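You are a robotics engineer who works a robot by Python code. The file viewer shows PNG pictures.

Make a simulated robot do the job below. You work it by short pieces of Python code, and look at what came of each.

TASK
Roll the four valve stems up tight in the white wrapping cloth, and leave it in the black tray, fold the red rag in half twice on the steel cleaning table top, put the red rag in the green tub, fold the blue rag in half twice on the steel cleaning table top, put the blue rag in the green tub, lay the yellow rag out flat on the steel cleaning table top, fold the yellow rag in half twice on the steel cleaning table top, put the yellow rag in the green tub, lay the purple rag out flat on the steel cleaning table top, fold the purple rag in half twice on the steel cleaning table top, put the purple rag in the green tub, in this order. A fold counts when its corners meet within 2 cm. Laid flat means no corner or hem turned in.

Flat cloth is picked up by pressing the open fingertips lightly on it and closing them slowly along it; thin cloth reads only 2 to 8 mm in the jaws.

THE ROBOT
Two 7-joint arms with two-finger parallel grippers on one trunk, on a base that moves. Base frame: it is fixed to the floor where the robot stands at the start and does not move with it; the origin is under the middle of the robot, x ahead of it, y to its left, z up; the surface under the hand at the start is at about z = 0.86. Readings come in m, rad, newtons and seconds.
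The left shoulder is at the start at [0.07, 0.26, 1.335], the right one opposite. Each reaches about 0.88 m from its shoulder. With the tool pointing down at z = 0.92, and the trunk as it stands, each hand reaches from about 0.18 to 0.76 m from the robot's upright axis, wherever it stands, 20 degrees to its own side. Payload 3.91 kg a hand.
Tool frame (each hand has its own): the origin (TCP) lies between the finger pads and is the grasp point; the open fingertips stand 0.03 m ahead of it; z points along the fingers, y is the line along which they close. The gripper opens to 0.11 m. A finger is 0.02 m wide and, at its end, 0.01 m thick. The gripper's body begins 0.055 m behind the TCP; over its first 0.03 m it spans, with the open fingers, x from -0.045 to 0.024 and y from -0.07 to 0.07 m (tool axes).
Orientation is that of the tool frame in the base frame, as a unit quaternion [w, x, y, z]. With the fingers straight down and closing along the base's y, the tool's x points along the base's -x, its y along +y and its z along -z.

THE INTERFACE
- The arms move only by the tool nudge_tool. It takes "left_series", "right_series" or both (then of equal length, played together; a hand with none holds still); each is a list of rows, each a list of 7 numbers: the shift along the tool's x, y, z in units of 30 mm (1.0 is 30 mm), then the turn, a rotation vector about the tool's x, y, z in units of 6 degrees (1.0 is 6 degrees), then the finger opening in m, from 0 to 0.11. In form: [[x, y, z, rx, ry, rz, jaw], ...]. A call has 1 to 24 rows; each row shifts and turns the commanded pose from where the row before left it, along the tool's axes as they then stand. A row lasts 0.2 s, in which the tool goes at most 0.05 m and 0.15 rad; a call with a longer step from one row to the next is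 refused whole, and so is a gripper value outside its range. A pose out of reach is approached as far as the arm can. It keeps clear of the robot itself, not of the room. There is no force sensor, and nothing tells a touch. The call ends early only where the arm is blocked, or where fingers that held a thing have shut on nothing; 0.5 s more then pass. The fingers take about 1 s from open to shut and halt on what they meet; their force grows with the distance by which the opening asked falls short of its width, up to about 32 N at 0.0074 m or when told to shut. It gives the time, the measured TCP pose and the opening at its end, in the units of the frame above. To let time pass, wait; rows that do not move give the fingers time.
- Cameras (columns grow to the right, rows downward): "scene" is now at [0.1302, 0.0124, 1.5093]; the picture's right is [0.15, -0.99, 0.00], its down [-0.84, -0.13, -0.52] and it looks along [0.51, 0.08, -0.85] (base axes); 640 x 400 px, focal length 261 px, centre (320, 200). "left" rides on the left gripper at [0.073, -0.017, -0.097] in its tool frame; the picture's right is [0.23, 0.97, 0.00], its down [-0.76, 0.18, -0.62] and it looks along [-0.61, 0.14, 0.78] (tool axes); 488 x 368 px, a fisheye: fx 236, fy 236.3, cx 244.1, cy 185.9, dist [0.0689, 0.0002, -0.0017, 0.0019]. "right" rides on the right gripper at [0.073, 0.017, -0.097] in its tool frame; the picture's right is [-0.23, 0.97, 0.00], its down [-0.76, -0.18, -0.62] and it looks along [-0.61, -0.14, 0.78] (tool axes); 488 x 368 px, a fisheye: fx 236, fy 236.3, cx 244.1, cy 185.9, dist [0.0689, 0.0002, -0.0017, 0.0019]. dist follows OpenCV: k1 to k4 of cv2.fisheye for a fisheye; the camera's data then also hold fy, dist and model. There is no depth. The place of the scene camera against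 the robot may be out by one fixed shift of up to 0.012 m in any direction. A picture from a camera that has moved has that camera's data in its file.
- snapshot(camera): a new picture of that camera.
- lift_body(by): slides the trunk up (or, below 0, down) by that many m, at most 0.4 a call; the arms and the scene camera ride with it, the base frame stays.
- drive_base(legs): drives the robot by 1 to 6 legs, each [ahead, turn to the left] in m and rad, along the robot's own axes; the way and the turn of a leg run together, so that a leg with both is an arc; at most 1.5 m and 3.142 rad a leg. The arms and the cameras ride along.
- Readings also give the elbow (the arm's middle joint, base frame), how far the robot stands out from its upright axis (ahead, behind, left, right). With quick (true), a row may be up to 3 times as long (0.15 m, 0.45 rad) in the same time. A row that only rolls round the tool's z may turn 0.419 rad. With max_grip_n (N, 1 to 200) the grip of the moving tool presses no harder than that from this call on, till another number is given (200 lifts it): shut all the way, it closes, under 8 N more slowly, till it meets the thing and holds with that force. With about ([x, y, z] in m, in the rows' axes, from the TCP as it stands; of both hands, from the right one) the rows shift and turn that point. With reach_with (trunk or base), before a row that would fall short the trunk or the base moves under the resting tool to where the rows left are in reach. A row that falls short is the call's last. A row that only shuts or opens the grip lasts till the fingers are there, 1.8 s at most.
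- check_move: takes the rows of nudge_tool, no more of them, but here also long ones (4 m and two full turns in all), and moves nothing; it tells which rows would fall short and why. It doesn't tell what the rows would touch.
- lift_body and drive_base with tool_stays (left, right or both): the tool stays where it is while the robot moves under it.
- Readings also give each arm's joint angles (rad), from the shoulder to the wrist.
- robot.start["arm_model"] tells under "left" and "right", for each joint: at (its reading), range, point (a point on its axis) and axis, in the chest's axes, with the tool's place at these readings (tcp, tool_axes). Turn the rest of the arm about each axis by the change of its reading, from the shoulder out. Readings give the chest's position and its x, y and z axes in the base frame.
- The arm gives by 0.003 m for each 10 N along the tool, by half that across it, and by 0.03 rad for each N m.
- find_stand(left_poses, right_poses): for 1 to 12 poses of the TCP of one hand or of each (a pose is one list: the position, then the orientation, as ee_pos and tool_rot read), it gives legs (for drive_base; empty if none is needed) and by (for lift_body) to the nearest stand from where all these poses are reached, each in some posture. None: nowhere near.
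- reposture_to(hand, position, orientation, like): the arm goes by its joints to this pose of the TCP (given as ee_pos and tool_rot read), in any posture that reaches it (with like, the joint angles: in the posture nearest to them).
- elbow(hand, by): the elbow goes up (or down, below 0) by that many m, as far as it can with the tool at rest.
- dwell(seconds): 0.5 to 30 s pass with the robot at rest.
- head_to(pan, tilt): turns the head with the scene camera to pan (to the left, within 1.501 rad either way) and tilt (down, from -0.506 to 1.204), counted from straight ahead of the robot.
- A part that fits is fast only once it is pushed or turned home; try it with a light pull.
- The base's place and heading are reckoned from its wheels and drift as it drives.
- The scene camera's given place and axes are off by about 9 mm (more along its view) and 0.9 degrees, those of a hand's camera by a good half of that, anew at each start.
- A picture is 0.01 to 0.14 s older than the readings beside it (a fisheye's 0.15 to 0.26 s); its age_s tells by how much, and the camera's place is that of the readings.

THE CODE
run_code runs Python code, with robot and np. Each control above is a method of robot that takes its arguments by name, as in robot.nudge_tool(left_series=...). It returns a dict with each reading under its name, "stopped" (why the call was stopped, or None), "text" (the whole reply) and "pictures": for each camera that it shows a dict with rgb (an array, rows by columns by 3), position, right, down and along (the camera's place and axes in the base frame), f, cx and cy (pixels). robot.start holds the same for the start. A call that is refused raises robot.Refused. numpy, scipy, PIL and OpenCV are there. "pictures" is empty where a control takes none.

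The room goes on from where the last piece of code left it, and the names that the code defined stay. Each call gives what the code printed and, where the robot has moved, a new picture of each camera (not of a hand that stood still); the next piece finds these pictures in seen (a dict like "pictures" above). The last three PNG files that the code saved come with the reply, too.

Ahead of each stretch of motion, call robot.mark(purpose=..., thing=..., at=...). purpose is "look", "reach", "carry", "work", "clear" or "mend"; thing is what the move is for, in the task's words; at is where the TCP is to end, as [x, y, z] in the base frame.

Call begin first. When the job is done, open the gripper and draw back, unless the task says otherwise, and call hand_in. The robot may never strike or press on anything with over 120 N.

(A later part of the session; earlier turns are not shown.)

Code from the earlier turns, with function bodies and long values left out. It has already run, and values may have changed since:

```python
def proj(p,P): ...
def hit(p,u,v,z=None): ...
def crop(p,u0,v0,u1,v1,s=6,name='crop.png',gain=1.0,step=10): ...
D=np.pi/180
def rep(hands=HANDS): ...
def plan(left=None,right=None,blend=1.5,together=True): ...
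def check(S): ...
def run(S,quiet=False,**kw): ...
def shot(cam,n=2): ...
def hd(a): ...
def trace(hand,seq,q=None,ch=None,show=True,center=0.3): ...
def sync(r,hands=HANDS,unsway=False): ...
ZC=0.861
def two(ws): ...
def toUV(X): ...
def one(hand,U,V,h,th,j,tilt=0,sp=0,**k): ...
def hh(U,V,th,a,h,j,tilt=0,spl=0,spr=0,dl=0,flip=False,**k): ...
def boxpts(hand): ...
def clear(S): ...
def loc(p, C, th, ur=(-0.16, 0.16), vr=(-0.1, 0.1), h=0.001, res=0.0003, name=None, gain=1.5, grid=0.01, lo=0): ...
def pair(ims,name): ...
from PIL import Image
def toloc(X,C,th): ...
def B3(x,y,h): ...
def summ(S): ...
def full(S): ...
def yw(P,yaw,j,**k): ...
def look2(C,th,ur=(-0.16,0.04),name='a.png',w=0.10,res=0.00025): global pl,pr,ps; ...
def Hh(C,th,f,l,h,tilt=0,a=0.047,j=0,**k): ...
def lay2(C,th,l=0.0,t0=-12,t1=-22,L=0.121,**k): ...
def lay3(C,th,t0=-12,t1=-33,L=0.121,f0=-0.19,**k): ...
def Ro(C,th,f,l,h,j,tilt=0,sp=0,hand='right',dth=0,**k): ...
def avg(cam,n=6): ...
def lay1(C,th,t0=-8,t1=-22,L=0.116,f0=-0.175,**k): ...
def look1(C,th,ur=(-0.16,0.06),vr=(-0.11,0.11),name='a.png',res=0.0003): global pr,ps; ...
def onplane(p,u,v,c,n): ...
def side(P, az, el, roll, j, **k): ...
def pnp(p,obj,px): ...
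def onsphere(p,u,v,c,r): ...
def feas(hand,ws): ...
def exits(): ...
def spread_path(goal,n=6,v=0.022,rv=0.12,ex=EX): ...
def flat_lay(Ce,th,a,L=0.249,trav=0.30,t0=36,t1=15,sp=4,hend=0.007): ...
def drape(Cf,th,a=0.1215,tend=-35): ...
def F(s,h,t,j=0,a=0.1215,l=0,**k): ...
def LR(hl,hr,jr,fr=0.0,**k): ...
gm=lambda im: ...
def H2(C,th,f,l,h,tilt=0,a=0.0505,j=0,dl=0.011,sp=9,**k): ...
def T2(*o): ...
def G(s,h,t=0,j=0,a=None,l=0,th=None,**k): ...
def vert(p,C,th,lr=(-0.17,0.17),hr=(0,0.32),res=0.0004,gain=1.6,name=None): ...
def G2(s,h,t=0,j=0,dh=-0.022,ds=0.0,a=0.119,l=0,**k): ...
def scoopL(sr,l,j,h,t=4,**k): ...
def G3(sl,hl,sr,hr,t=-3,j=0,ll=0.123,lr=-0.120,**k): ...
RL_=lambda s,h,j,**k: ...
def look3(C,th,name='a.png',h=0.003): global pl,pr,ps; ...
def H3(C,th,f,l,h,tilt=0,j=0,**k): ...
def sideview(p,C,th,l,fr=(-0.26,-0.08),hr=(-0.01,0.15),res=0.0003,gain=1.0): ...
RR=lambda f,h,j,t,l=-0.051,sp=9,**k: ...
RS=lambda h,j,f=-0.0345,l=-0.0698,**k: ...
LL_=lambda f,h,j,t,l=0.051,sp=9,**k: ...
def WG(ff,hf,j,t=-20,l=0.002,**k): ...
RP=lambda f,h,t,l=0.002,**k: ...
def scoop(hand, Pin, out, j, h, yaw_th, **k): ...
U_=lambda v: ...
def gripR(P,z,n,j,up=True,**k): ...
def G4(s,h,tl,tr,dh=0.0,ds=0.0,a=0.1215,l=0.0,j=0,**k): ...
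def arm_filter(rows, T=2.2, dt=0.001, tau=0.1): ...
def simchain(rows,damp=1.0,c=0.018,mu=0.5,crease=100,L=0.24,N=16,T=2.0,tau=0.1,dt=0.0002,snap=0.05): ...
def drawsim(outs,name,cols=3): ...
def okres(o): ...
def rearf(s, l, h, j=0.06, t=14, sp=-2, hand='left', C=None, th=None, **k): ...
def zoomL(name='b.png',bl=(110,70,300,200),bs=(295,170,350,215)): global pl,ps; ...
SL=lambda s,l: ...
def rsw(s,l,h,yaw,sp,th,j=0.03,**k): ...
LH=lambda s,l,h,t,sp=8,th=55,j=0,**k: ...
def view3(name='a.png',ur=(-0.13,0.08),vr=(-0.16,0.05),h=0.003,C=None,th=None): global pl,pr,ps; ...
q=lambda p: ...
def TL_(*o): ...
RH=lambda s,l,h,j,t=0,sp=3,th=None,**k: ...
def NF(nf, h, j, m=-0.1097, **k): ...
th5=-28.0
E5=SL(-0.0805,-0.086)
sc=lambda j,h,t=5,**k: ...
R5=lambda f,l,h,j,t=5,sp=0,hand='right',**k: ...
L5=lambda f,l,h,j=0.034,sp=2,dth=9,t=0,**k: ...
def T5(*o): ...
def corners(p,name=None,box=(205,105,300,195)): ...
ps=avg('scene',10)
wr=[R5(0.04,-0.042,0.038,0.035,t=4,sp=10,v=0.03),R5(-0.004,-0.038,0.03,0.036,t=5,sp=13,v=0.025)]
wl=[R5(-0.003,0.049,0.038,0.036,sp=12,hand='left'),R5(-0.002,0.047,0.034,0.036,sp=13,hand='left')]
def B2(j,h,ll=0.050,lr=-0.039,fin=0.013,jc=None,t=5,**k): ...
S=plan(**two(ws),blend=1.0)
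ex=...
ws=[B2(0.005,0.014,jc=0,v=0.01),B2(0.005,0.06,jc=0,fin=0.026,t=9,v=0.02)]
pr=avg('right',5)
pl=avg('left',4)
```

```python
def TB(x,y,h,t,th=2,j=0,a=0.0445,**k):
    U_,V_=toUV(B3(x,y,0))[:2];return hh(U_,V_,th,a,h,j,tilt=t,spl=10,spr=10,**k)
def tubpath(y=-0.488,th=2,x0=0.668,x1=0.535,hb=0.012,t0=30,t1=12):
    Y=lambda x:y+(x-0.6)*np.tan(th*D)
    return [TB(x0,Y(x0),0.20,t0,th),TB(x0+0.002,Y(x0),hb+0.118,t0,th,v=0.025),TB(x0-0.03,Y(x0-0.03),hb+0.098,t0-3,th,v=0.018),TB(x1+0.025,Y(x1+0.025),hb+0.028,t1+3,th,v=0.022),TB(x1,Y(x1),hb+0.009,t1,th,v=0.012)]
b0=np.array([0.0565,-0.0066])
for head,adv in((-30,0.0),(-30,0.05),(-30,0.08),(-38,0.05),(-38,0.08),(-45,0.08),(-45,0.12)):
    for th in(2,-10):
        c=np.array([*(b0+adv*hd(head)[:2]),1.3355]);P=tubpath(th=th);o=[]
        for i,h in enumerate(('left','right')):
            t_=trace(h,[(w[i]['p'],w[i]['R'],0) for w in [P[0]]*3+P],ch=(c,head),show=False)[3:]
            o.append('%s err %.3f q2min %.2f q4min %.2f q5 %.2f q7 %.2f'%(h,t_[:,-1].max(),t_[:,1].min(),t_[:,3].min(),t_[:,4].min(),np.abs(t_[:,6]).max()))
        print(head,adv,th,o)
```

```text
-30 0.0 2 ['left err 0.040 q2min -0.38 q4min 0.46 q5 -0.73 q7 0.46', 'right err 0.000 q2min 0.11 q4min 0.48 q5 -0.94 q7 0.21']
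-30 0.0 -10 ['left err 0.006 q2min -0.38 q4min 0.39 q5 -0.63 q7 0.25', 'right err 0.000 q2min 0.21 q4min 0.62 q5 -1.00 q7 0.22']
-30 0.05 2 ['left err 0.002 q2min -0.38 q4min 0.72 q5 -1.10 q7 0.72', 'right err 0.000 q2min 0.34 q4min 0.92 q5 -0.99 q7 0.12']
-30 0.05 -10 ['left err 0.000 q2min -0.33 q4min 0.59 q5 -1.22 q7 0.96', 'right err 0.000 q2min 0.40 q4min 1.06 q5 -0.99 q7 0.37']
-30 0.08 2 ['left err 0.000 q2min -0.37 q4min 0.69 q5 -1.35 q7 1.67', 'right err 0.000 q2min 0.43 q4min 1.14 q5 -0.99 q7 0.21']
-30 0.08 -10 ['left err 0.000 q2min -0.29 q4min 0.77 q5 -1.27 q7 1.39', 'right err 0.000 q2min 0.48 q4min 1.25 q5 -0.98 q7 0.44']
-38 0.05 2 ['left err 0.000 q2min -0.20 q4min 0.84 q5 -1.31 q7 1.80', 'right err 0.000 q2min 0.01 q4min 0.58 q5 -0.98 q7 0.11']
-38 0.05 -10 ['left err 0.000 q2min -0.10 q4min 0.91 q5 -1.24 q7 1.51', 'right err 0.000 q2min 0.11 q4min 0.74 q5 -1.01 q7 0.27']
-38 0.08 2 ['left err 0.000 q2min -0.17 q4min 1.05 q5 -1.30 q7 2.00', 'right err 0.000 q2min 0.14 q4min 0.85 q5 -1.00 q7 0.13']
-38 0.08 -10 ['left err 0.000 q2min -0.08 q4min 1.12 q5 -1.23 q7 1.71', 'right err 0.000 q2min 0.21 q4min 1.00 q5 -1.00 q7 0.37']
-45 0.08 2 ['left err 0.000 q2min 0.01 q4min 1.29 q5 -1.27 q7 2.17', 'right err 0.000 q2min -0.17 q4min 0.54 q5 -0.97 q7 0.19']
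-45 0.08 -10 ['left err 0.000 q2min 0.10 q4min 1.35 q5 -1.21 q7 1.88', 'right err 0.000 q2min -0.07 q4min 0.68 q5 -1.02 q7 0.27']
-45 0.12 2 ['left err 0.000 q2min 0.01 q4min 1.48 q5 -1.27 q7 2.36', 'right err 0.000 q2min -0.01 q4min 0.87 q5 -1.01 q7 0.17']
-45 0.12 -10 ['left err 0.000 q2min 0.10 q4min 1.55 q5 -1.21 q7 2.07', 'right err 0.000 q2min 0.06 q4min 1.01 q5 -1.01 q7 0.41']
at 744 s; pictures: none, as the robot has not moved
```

```python
ws=[B2(0.005,0.102,jc=0,fin=0.055,t=10,v=0.025),B2(0.005,0.145,jc=0,fin=0.082,t=12,v=0.028),TB(0.595,-0.065,0.195,16,th=-2,v=0.03,rv=0.11),TB(0.64,-0.055,0.22,20,th=22,v=0.03,rv=0.11)]
S=plan(**two(ws));print(clear(S).min(),check(S)[:60],len(S['left']));print(trace('left',S['left'],show=False)[-1],trace('right',S['right'],show=False)[-1])
d_=[np.linalg.norm((l[0]+0.025*l[1][:,2])-(r[0]+0.025*r[1][:,2])) for l,r in zip(S['left'],S['right'])];print(np.round(d_,4))
run(S);pr=avg('right',5);ps=avg('scene',4)
pair([crop(q(pr),150,30,340,230,s=4,name=None,step=20),crop(q(ps),320,120,440,230,s=7,name=None,step=20)],'b.png')
```

```text
0.027 every row is in reach 14
[ 1.8956 -0.0558 -1.968   1.6408 -1.1453 -0.093   2.0437  0.0362  0.    ] [ 1.7788  0.4221 -1.8503  1.6982 -1.0007  0.0011  0.8867  0.0561  0.    ]
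[0.0907 0.0907 0.0907 0.0907 0.09   0.0887 0.0882 0.0887 0.0898 0.0893 0.0886 0.0889 0.0901 0.0907]
left p=[ 0.6122 -0.0133  1.1089] err_mm=[ 0.2 -0.6  0.1] rot_err=0.005 gap=0.0037 q=[ 1.83 -0.03 -1.87  1.63 -1.24 -0.15  2.  ]
right p=[ 0.6491 -0.1055  1.1083] err_mm=[-0.2 -0.6 -0.5] rot_err=0.003 gap=0.0037 q=[ 1.83  0.41 -1.95  1.71 -0.92  0.02  0.92]
t=747.5 stopped=None chest=[0.0561, -0.0014, 1.3348]
at 748 s; pictures: scene, right, left, b.png
```

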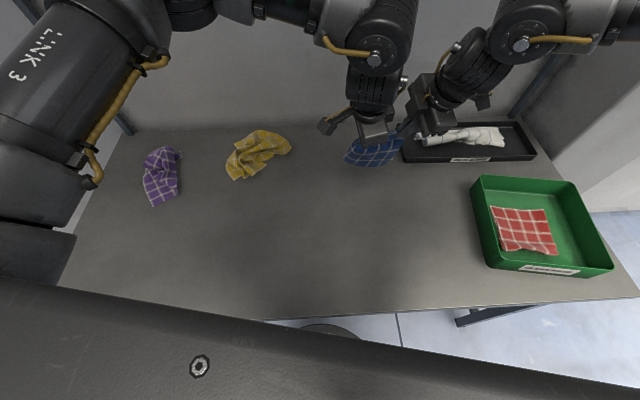

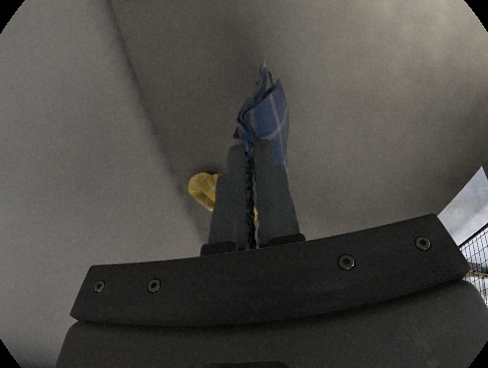

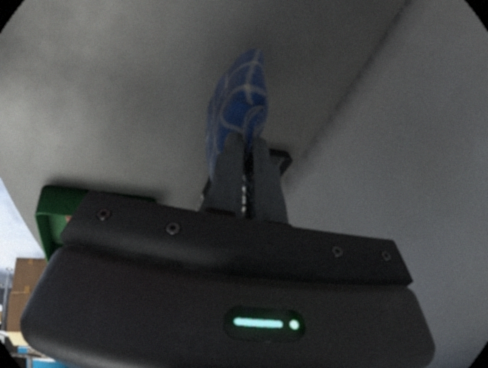

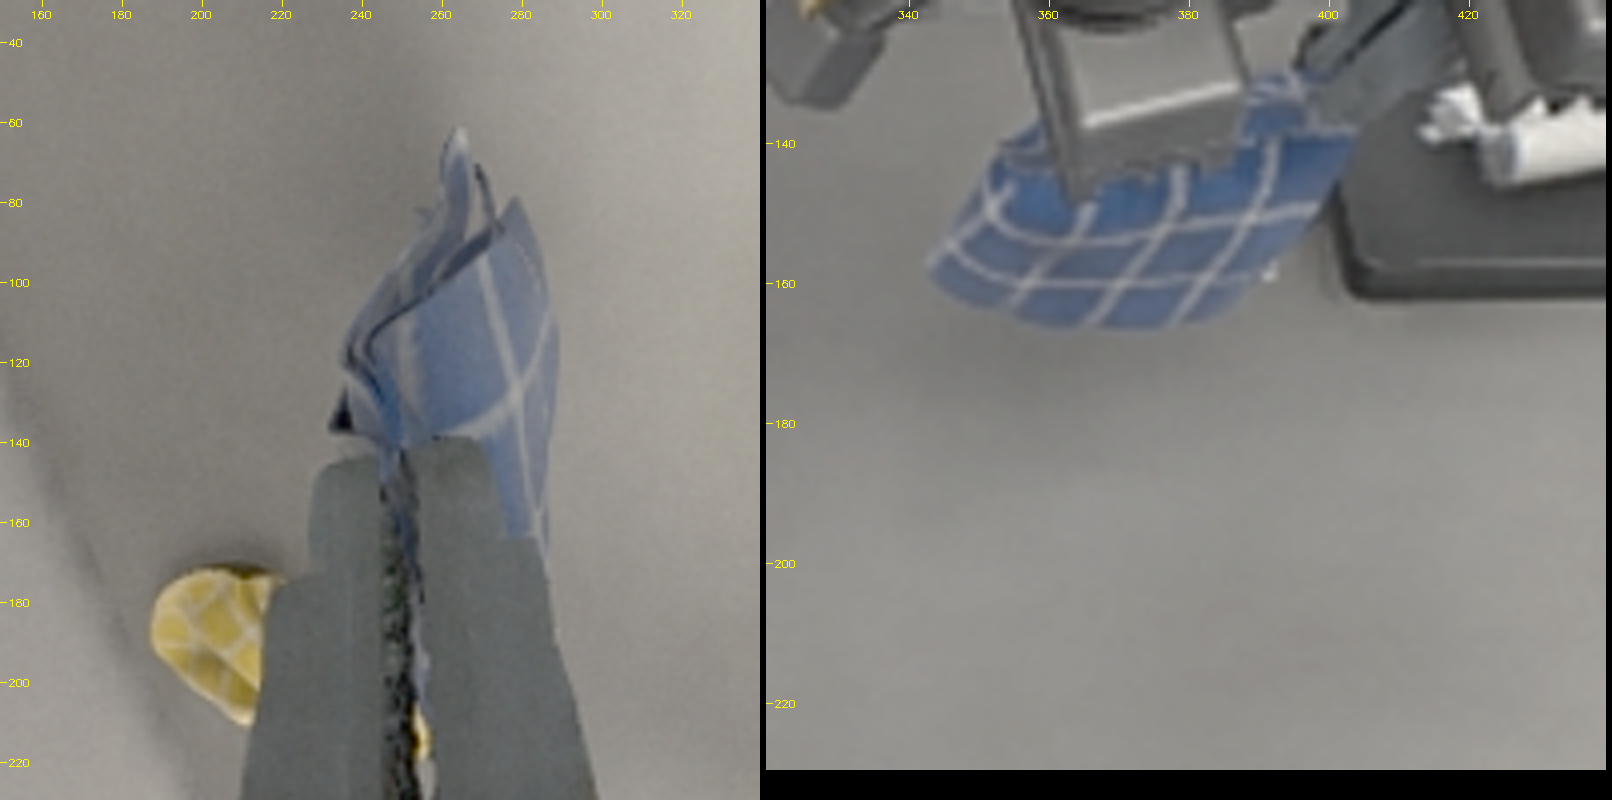

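```python
robot.mark(purpose='carry',thing='blue rag',at=[float(x) for x in B3(0.54,-0.52,0.05)])
r=robot.drive_base(legs=[[0.02,-0.616],[0.062,0.0]]);print(r['stopped'],r['robot x, y, heading']);sync(r,unsway=True);rep()
ps=avg('scene',5);pl=avg('left',3);pr=avg('right',3)
def base_view(p,xr=(0.42,0.76),yr=(-0.64,-0.30),h=0.01,gain=1.6,res=0.0005):
    U_,V_=toUV(B3(0,0,0))[:2];return loc(p,(U_,V_),0,ur=xr,vr=yr,h=h,res=res,gain=gain,grid=0.02)
pair([base_view(p) for p in(ps,pr)],'a.png')
```

```text
None [0.1253, -0.0452, -0.606]
left p=[ 0.582  -0.375   1.1047] err_mm=[ 5.2 -4.  -3.4] rot_err=0.006 gap=0.0037 q=[ 1.83 -0.03 -1.87  1.62 -1.24 -0.14  2.  ]
right p=[ 0.5599 -0.4715  1.1042] err_mm=[ 5.1 -4.  -3.6] rot_err=0.006 gap=0.0037 q=[ 1.83  0.41 -1.94  1.71 -0.92  0.02  0.92]
t=751.3 stopped=None chest=[0.1333, -0.048, 1.3347]
at 752 s; pictures: scene, right, left, a.png
```

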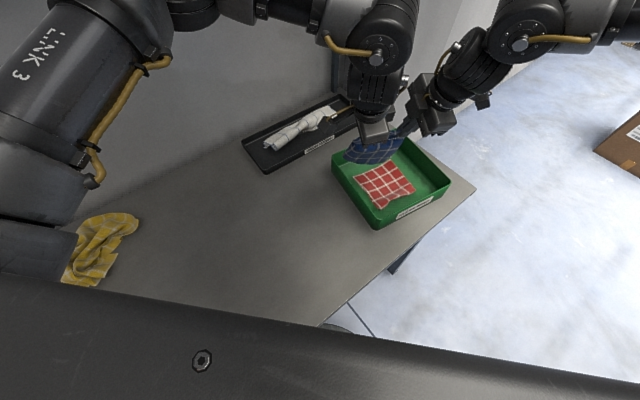

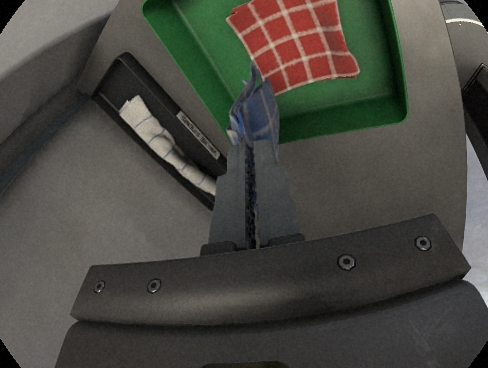

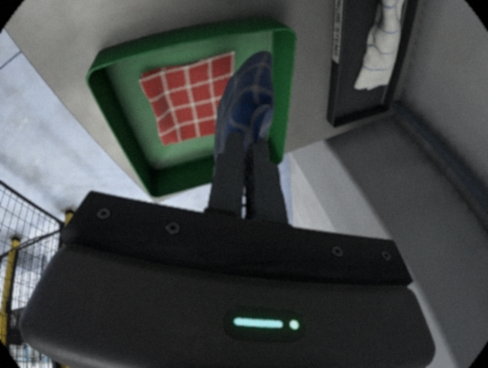

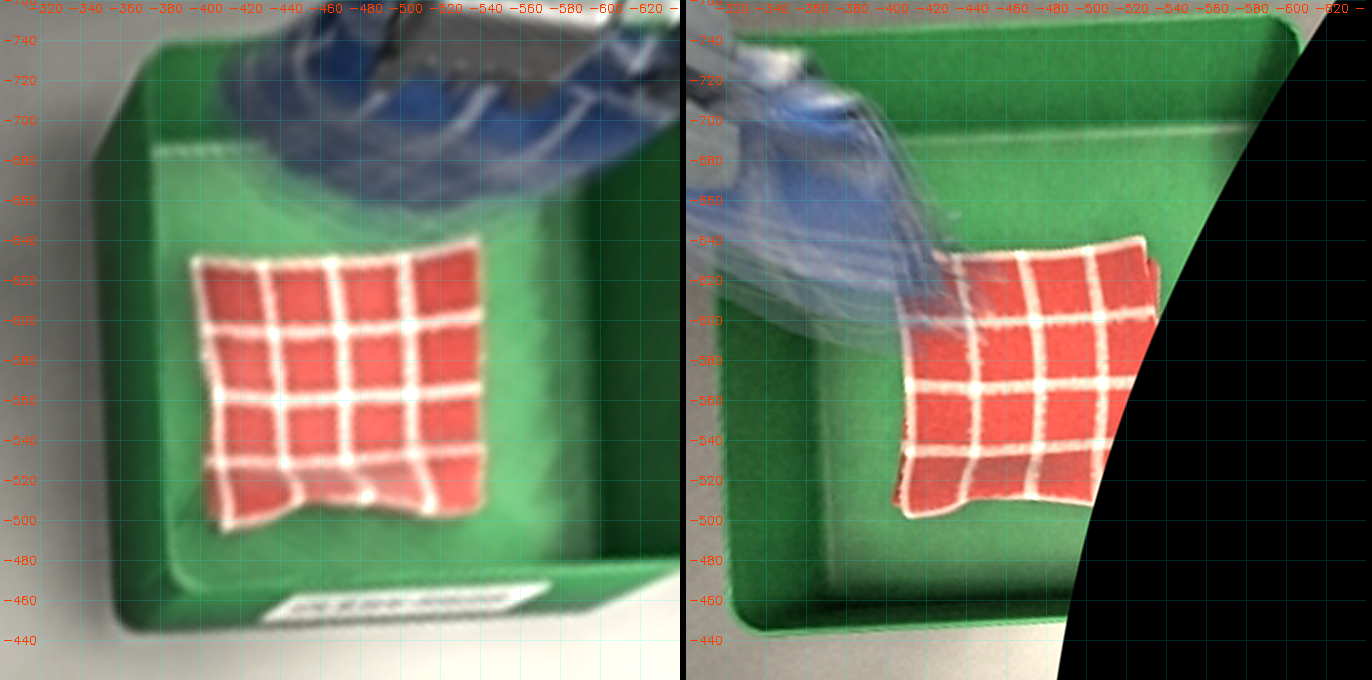

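```python
ws=[TB(0.635,-0.472,0.208,25,th=-4,v=0.025,rv=0.1),TB(0.655,-0.483,0.175,27,th=1,v=0.02),TB(0.656,-0.484,0.135,27,th=1,v=0.018)]
S=plan(**two(ws));print(clear(S).min(),check(S)[:100],len(S['left']));print(trace('left',S['left'],show=False)[-1],trace('right',S['right'],show=False)[-1])
assert 'every' in check(S)
run(S);pr=shot('right');ps=shot('scene');pl=shot('left')
pair([crop(q(pr),150,10,340,200,s=3.5,name=None,step=20),crop(q(pl),150,10,340,200,s=3.5,name=None,step=20),crop(q(ps),330,120,450,230,s=5,name=None,step=20)],'b.png')
```

```text
0.029 every row is in reach 10
[ 1.5312 -0.2141 -1.8116  1.0014 -1.3064 -0.4063  1.8011  0.0364  0.    ] [ 1.4743  0.326  -1.6781  1.0983 -0.9167  0.0863  0.1298  0.0162  0.    ]
left p=[ 0.6419 -0.435   1.0221] err_mm=[ 0.2 -0.5 -0.2] rot_err=0.006 gap=0.0037 q=[ 1.64 -0.26 -2.07  1.02 -1.16 -0.18  1.92]
right p=[ 0.6431 -0.5339  1.0219] err_mm=[-0.4  0.  -0.4] rot_err=0.004 gap=0.0037 q=[ 1.62  0.28 -2.06  1.13 -0.64  0.26  0.36]
t=756.0 stopped=None chest=[0.1271, -0.0436, 1.3338]
at 756 s; pictures: scene, right, left, b.png
```

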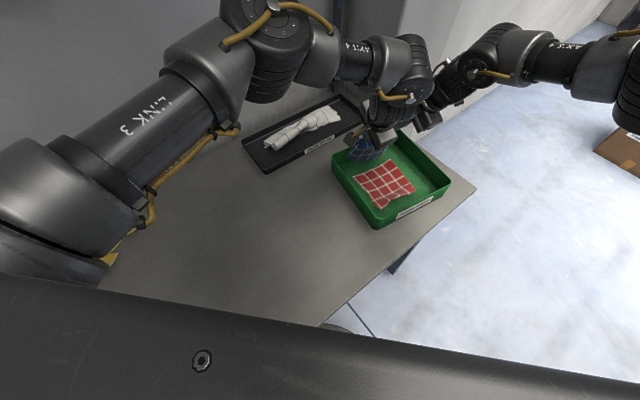

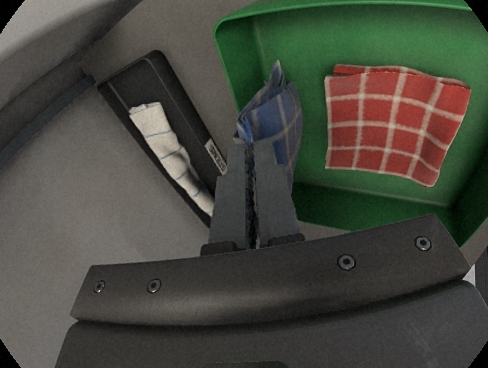

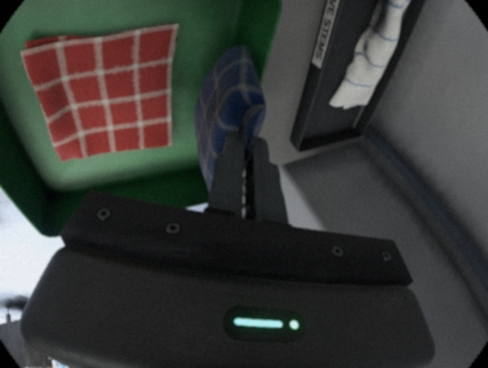

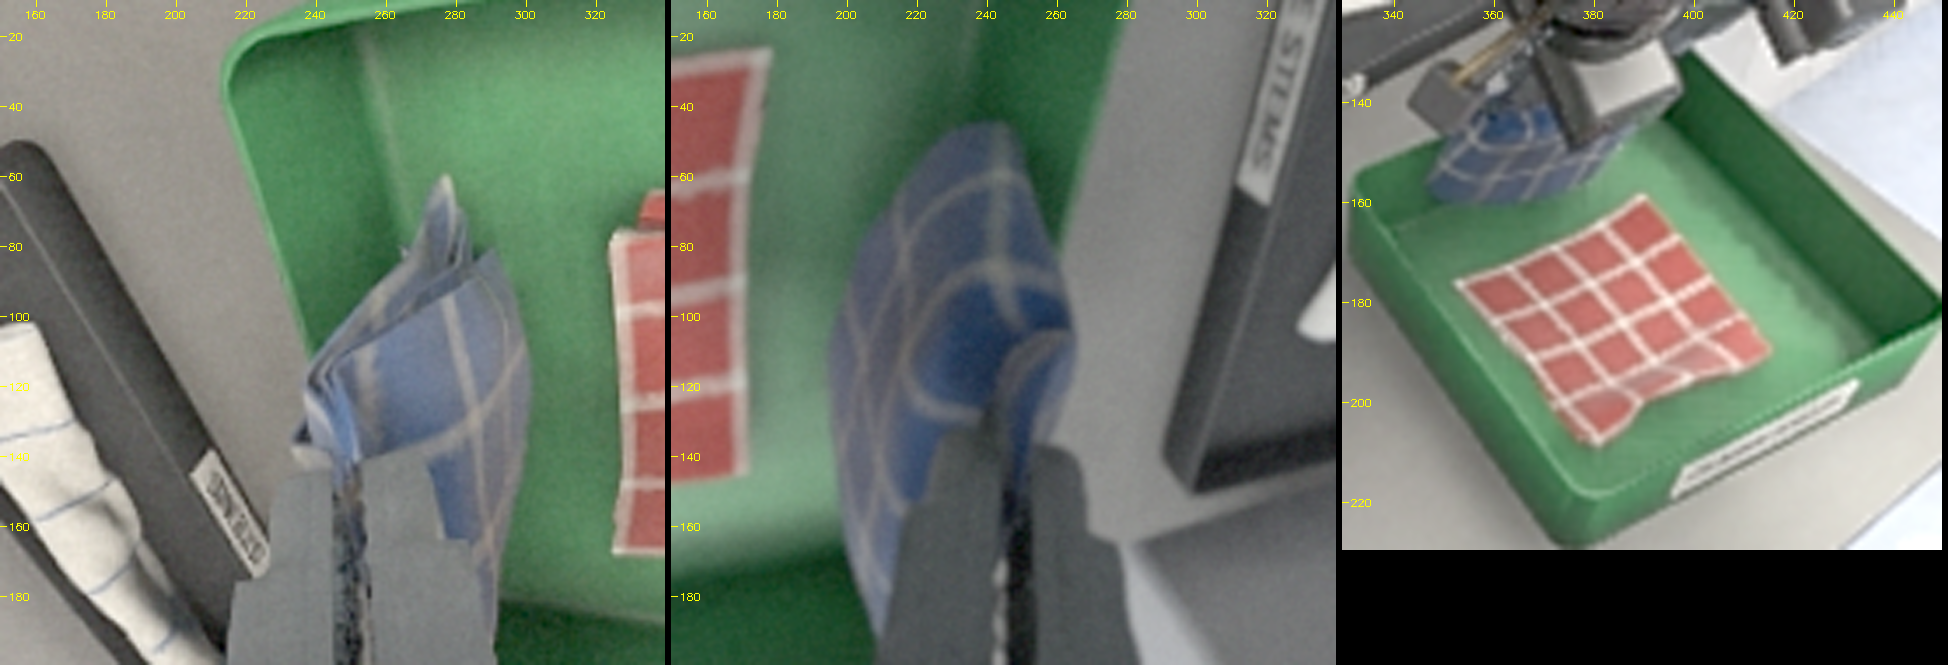

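```python
Y=lambda x:-0.484+(x-0.656)*np.tan(1.5*D)
ws=[TB(x,Y(x),h,t,th=1,v=v) for x,h,t,v in((0.636,0.116,26,0.014),(0.607,0.097,24,0.014),(0.567,0.048,17,0.018),(0.549,0.019,11,0.012))]
S=plan(**two(ws));print(clear(S).min(),check(S)[:100],len(S['left']));print(trace('left',S['left'],show=False)[-1],trace('right',S['right'],show=False)[-1])
assert 'every' in check(S)
run(S);pr=avg('right',4);ps=shot('scene');pl=avg('left',3)
pair([crop(q(pr),70,60,340,230,s=3.3,name=None,step=20),crop(q(pl),150,60,420,230,s=3.3,name=None,step=20)],'b.png')
```

```text
0.03 every row is in reach 12
[ 1.1744 -0.2542 -1.452   0.8199 -1.2591 -0.6216  1.531   0.0417  0.    ] [ 1.3616  0.3445 -1.8028  1.0882 -0.9995  0.1104  0.13    0.0133  0.    ]
left p=[ 0.5427 -0.4382  0.909 ] err_mm=[ 0.2 -1.  -0. ] rot_err=0.003 gap=0.0037 q=[ 1.38 -0.31 -1.99  0.92 -1.07 -0.17  1.88]
right p=[ 0.5449 -0.5368  0.9087] err_mm=[ 0.7 -0.2 -0.3] rot_err=0.005 gap=0.0034 q=[ 1.49  0.3  -2.14  1.16 -0.74  0.25  0.34]
t=759.8 stopped=None chest=[0.1271, -0.0433, 1.3358]
at 760 s; pictures: scene, right, left, b.png
```

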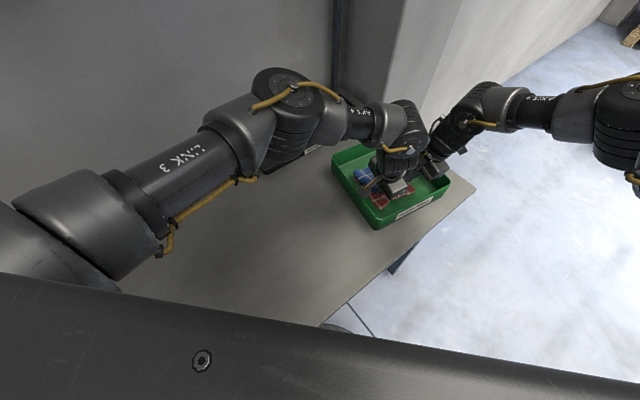

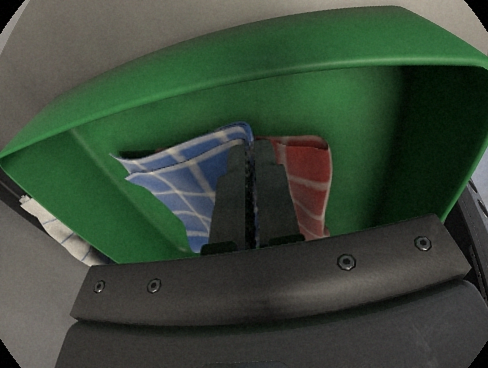

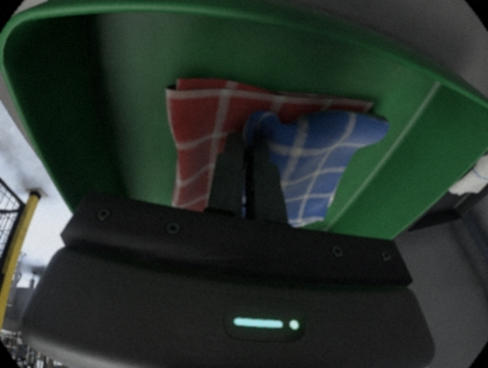

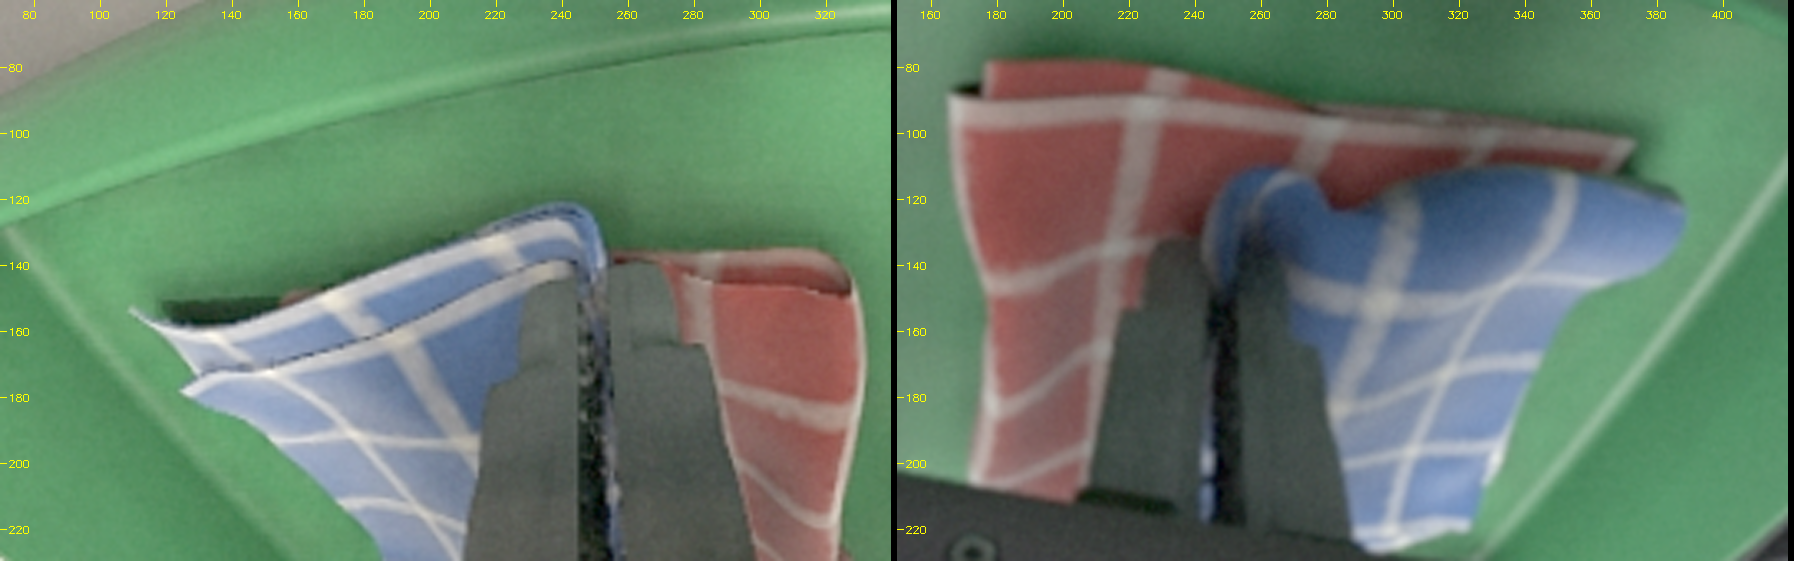

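```python
pr=avg('right',12)
im=crop(pr,100,130,200,205,s=12,name=None,step=5);Image.fromarray((255*(np.clip(im/255.*1.7,0,1))**0.6).astype(np.uint8)).save('a.png')
print(pr['position']-[0,0,ZC])
for nm,uv in(('TL',(109,153)),('BL',(125,178)),('dark end',(119,152)),('red tip',(156,150)),('TL row1',(139,162))):
    print(nm,[np.round((hit(pr,*uv,z=ZC+h_)-[0,0,ZC])*1000) for h_ in(0.005,0.015,0.03)])
```

```text
[ 0.5189 -0.6253  0.1217]
TL [array([ 675., -535.,    5.]), array([ 662., -542.,   15.]), array([ 642., -554.,   30.])]
BL [array([ 679., -503.,    5.]), array([ 665., -513.,   15.]), array([ 645., -529.,   30.])]
dark end [array([ 663., -534.,    5.]), array([ 651., -542.,   15.]), array([ 632., -554.,   30.])]
red tip [array([ 626., -532.,    5.]), array([ 617., -540.,   15.]), array([ 603., -552.,   30.])]
TL row1 [array([ 650., -521.,    5.]), array([ 639., -530.,   15.]), array([ 622., -543.,   30.])]
at 760 s; pictures: a.png
```

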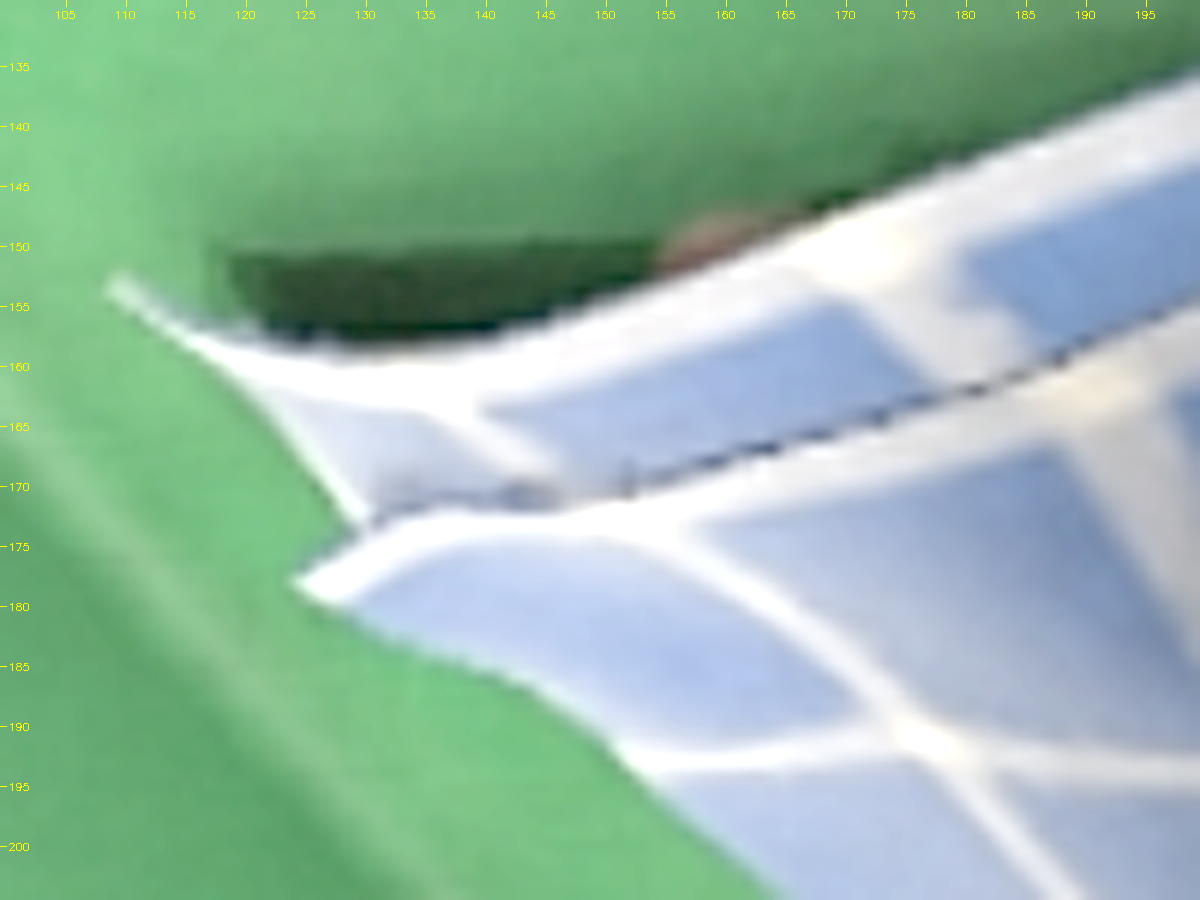

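```python
pl=avg('left',12);ps=avg('scene',8)
im=crop(pl,275,90,400,235,s=7,name=None,step=10);im=(255*(np.clip(im/255.*2.0,0,1))**0.7).astype(np.uint8)
pair([im,crop(q(ps),345,155,405,215,s=14,name=None,step=5)],'a.png')
print(pl['position']-[0,0,ZC])
for nm,uv in(('TL',(109,153)),('BL',(125,178)),('BL r7c1',(177,191)),('BL r7',(153,174)),('BLc1',(153,193))):
    print(nm,[np.round(proj(pl,hit(pr,*uv,z=ZC+h_))) for h_ in(0.005,0.015,0.025,0.035)])
```

```text
[ 0.5081 -0.3478  0.1327]
TL [array([329., 210.]), array([319., 221.]), array([308., 233.]), array([297., 245.])]
BL [array([346., 193.]), array([334., 207.]), array([322., 220.]), array([309., 234.])]
BL r7c1 [array([318., 178.]), array([307., 195.]), array([295., 211.]), array([283., 228.])]
BL r7 [array([318., 194.]), array([308., 208.]), array([297., 222.]), array([286., 236.])]
BLc1 [array([343., 178.]), array([330., 194.]), array([317., 210.]), array([304., 226.])]
at 760 s; pictures: a.png
```

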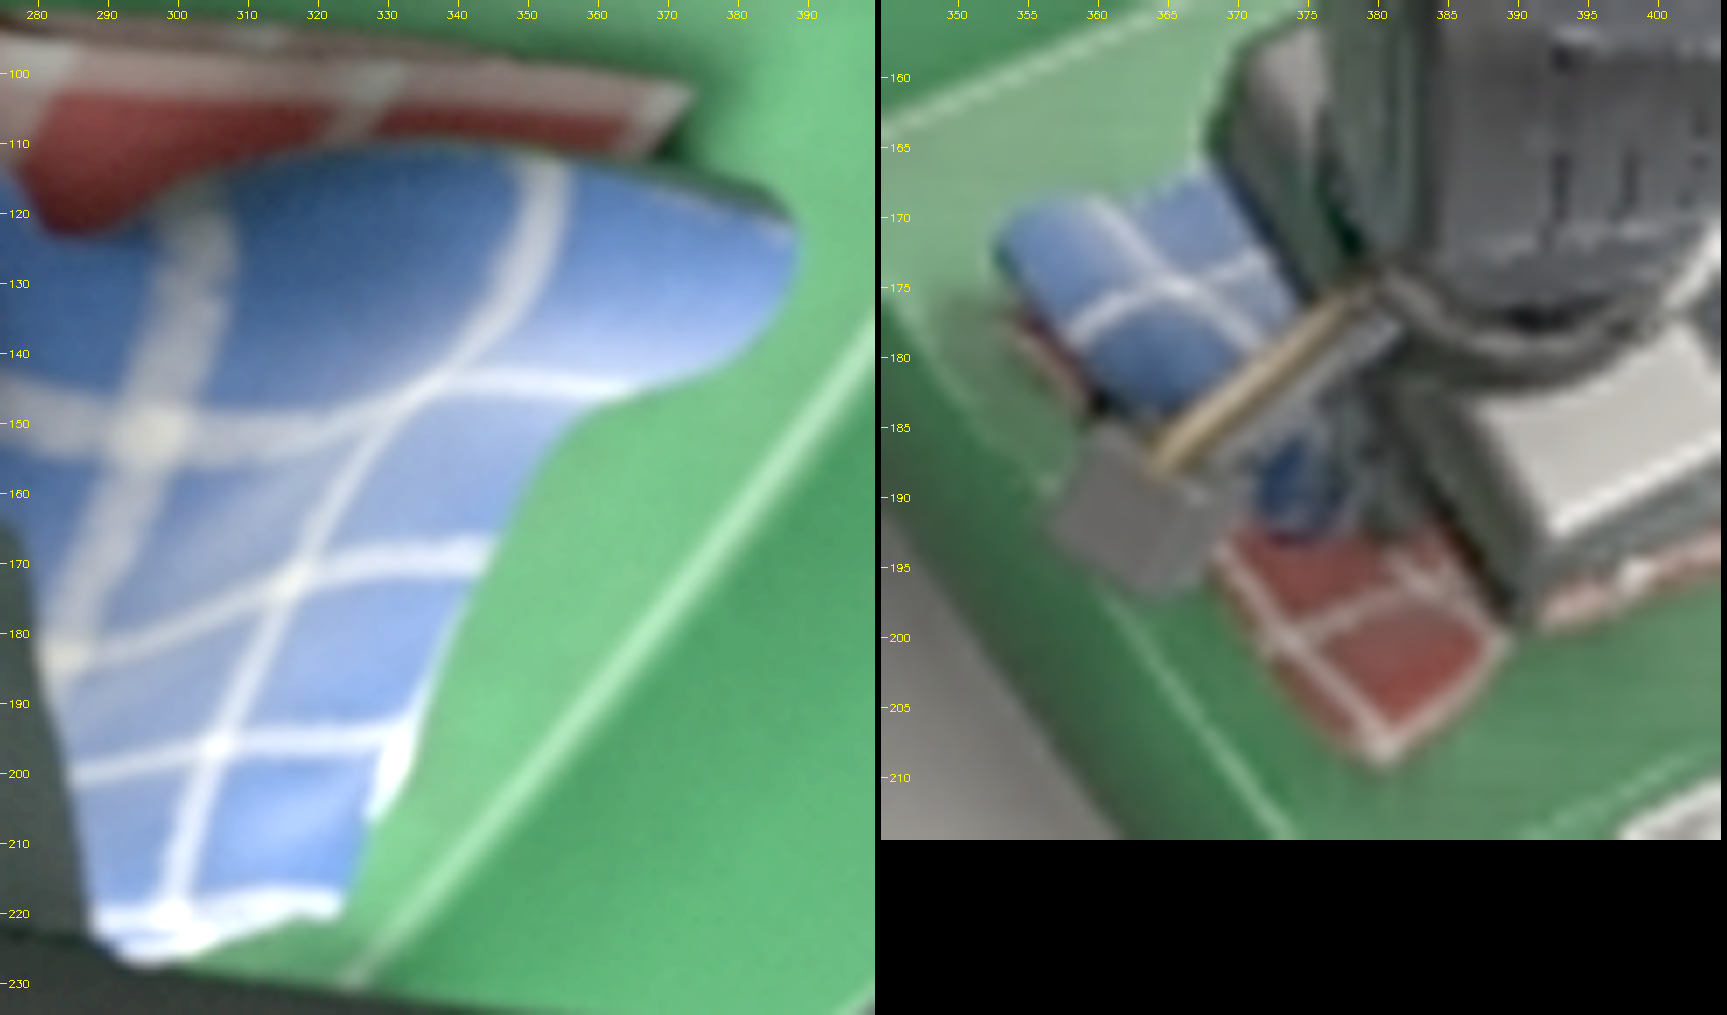

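```python
ws=[TB(0.546,Y(0.546),0.019,10,th=1,j=0.012,n=1.5),TB(0.535,Y(0.535),0.022,9,th=1,j=0.028,n=2),TB(0.538,Y(0.538),0.05,10,th=1,j=0.028,v=0.02)]
S=plan(**two(ws))
robot.mark(purpose='clear',thing='blue rag',at=[float(x) for x in S['right'][-1][0]])
print(check(S)[:60]);run(S)
BX=lambda hand,x,y,h,th,j,t=0,sp=0,**k:one(hand,*toUV(B3(x,y,0))[:2],h,th,j,tilt=t,sp=sp,**k)
wl=[BX('left',0.545,-0.42,0.10,-3,0.028,t=10,sp=10,v=0.03),BX('left',0.56,-0.33,0.12,-12,0.028,t=8,sp=10,v=0.035)]
wr=[BX('right',0.58,-0.535,0.075,1,0.034,t=12,sp=10,v=0.03),BX('right',0.635,-0.535,0.065,1,0.04,t=14,sp=12,v=0.03)]
S=plan(left=wl,right=wr);print(clear(S).min(),check(S)[:60]);run(S)
pr=avg('right',8);ps=avg('scene',8);pl=avg('left',5)
pair([base_view(p,h=0.016,xr=(0.48,0.70),yr=(-0.58,-0.37),res=0.00035) for p in(ps,pl,pr)],'a.png')
crop(q(pr),170,90,340,220,s=7,name='b.png');
```

```text
every row is in reach
left p=[ 0.5317 -0.4381  0.9403] err_mm=[-0.3 -0.6  0.2] rot_err=0.004 gap=0.0279 q=[ 1.44 -0.29 -1.92  1.01 -1.13 -0.17  1.93]
right p=[ 0.5344 -0.5377  0.9401] err_mm=[ 0.7 -0.8  0. ] rot_err=0.005 gap=0.0286 q=[ 1.57  0.34 -2.15  1.26 -0.78  0.26  0.39]
t=761.7 stopped=None chest=[0.127, -0.0438, 1.3346]
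0.034 every row is in reach
left p=[ 0.5569 -0.3245  1.0102] err_mm=[-0.2 -0.5 -0.1] rot_err=0.006 gap=0.0279 q=[ 1.58  0.09 -1.82  1.68 -1.21 -0.21  1.95]
right p=[ 0.6287 -0.542   0.9544] err_mm=[ 0.7 -0.6 -0.1] rot_err=0.004 gap=0.0405 q=[ 1.51  0.09 -2.2   0.73 -0.75  0.56  0.28]
t=763.8 stopped=None chest=[0.1271, -0.0433, 1.3349]
at 764 s; pictures: scene, right, left, a.png, b.png
```

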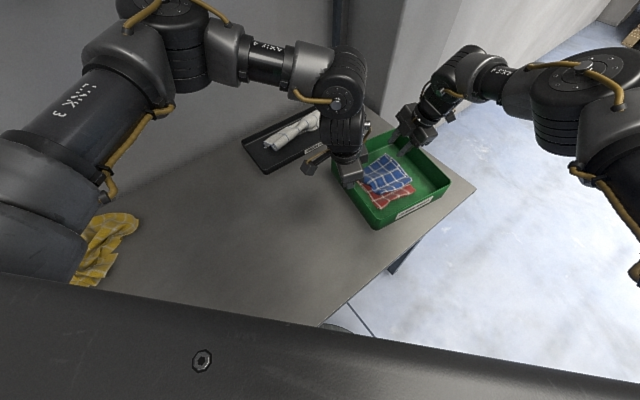

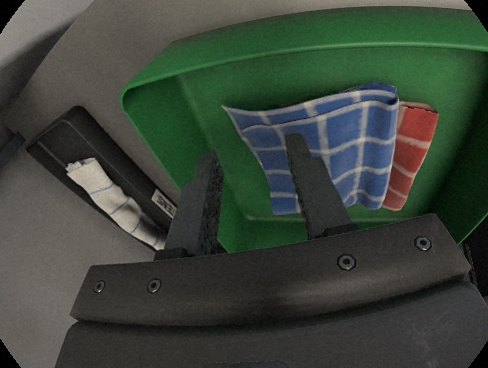

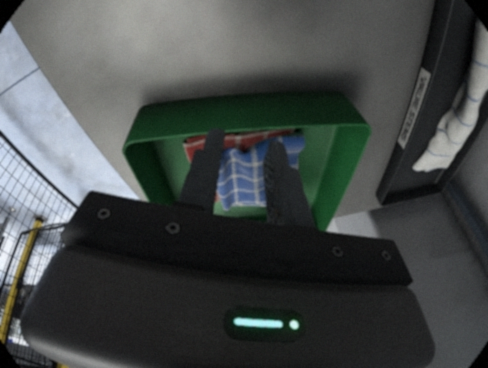

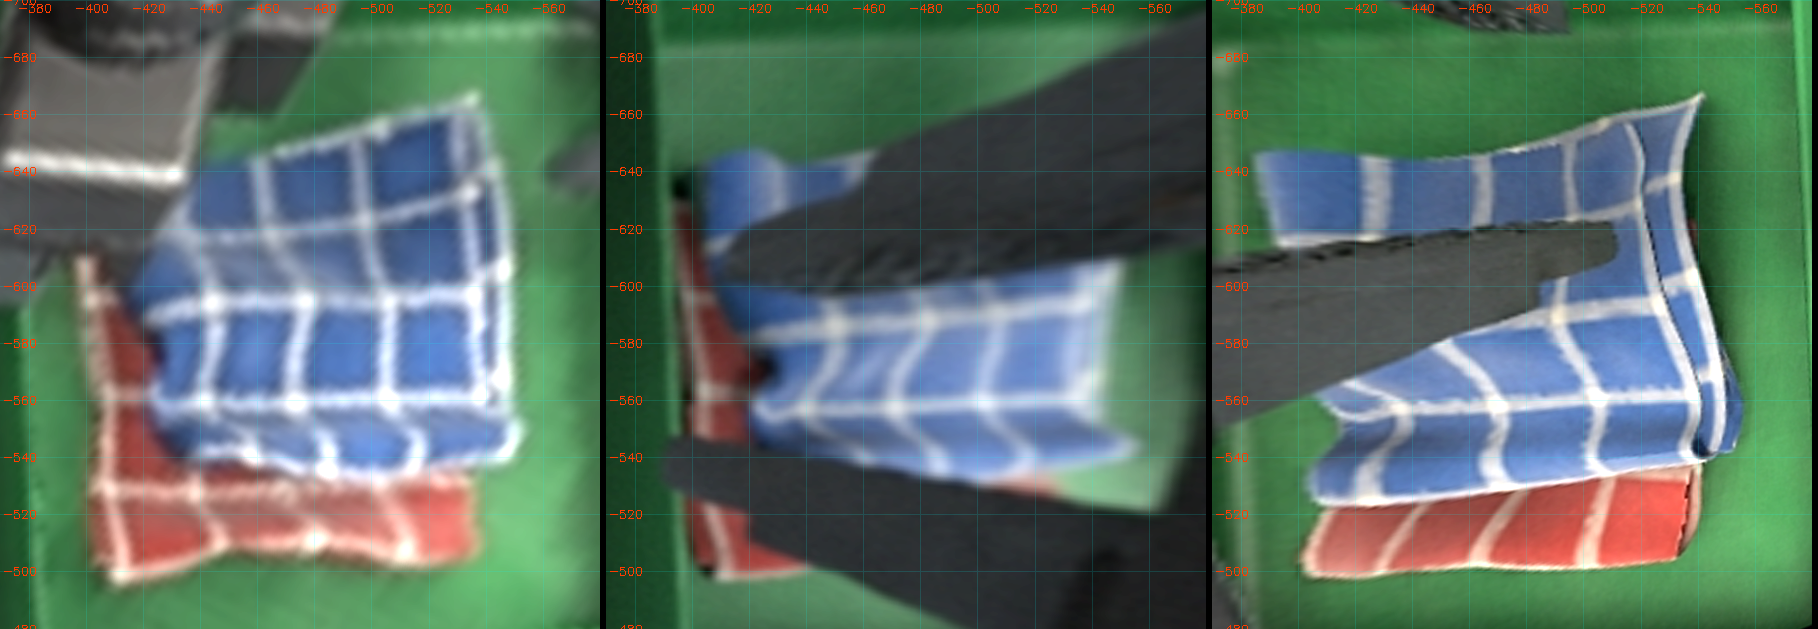

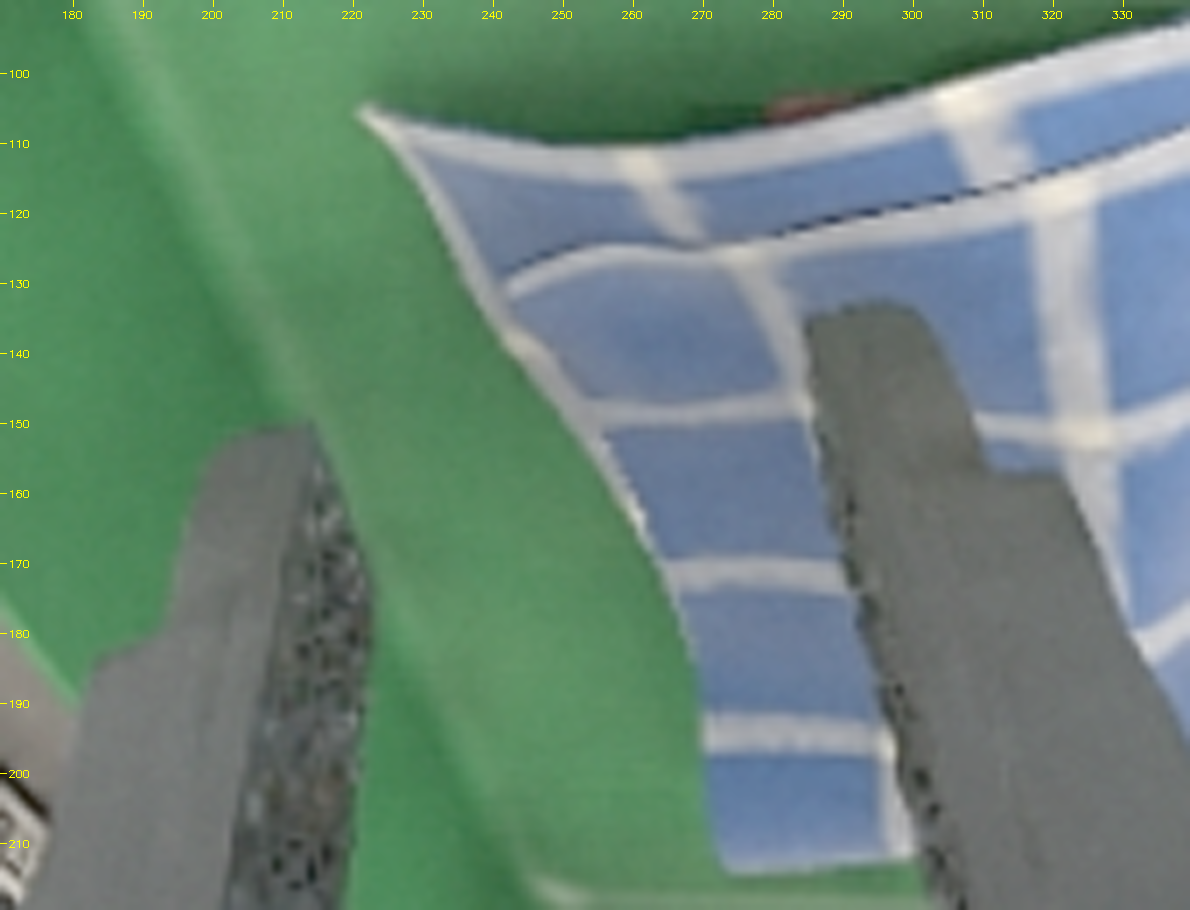

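```python
wr=[BX('right',0.635,-0.548,0.072,1,0.06,t=14,sp=27,v=0.02)]
S=plan(right=wr);print(check(S)[:100],trace('right',S['right'],show=False)[-1])
p_,R_,_=S['right'][-1];print(p_+R_@np.array([0.073,0.017,-0.097])-[0,0,ZC])
bp=p_+boxpts('right')@R_.T;print('lowest body pts near rim',np.min((bp[:,2]-ZC)[bp[:,1]<-0.575]))
```

```text
every row is in reach [ 1.3787  0.0183 -2.5456  0.29   -0.2121  1.2045  0.5997  0.143   0.    ]
[ 0.6013 -0.6713  0.1455]
lowest body pts near rim 0.11076798278935152
at 764 s; pictures: scene
```

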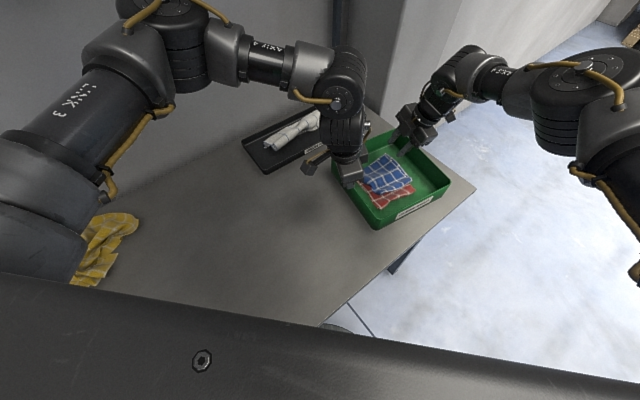

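```python
wr=[BX('right',0.635,-0.546,0.074,1,0.05,t=25,sp=25,v=0.02)]
S=plan(right=wr);print(check(S)[:100],trace('right',S['right'],show=False)[-1])
p_,R_,_=S['right'][-1];print(p_+R_@np.array([0.073,0.017,-0.097])-[0,0,ZC])
bp=p_+boxpts('right')@R_.T;print('lowest body pts near rim',np.min((bp[:,2]-ZC)[bp[:,1]<-0.575]))
robot.mark(purpose='look',thing='blue rag',at=[float(x) for x in p_])
run(S);pr0=pr;pr=avg('right',12)
u_,v_=proj(pr,B3(0.64,-0.535,0.012)).astype(int)
im=crop(pr,u_-50,v_-35,u_+60,v_+35,s=11,name=None,step=5);Image.fromarray((255*(np.clip(im/255.*1.5,0,1))**0.6).astype(np.uint8)).save('a.png')
```

```text
every row is in reach [ 1.4131  0.212  -1.9873  0.6462 -0.7047  0.7085  0.0218  0.0403  0.    ]
[ 0.5861 -0.6667  0.1432]
lowest body pts near rim 0.10504266177240129
right p=[ 0.6241 -0.5595  0.9592] err_mm=[ 0.4 -0.6 -0.4] rot_err=0.005 gap=0.0486 q=[ 1.44  0.23 -2.09  0.71 -0.57  0.73  0.15]
t=765.1 stopped=None chest=[0.1271, -0.0433, 1.3349]
at 765 s; pictures: scene, right, a.png
```

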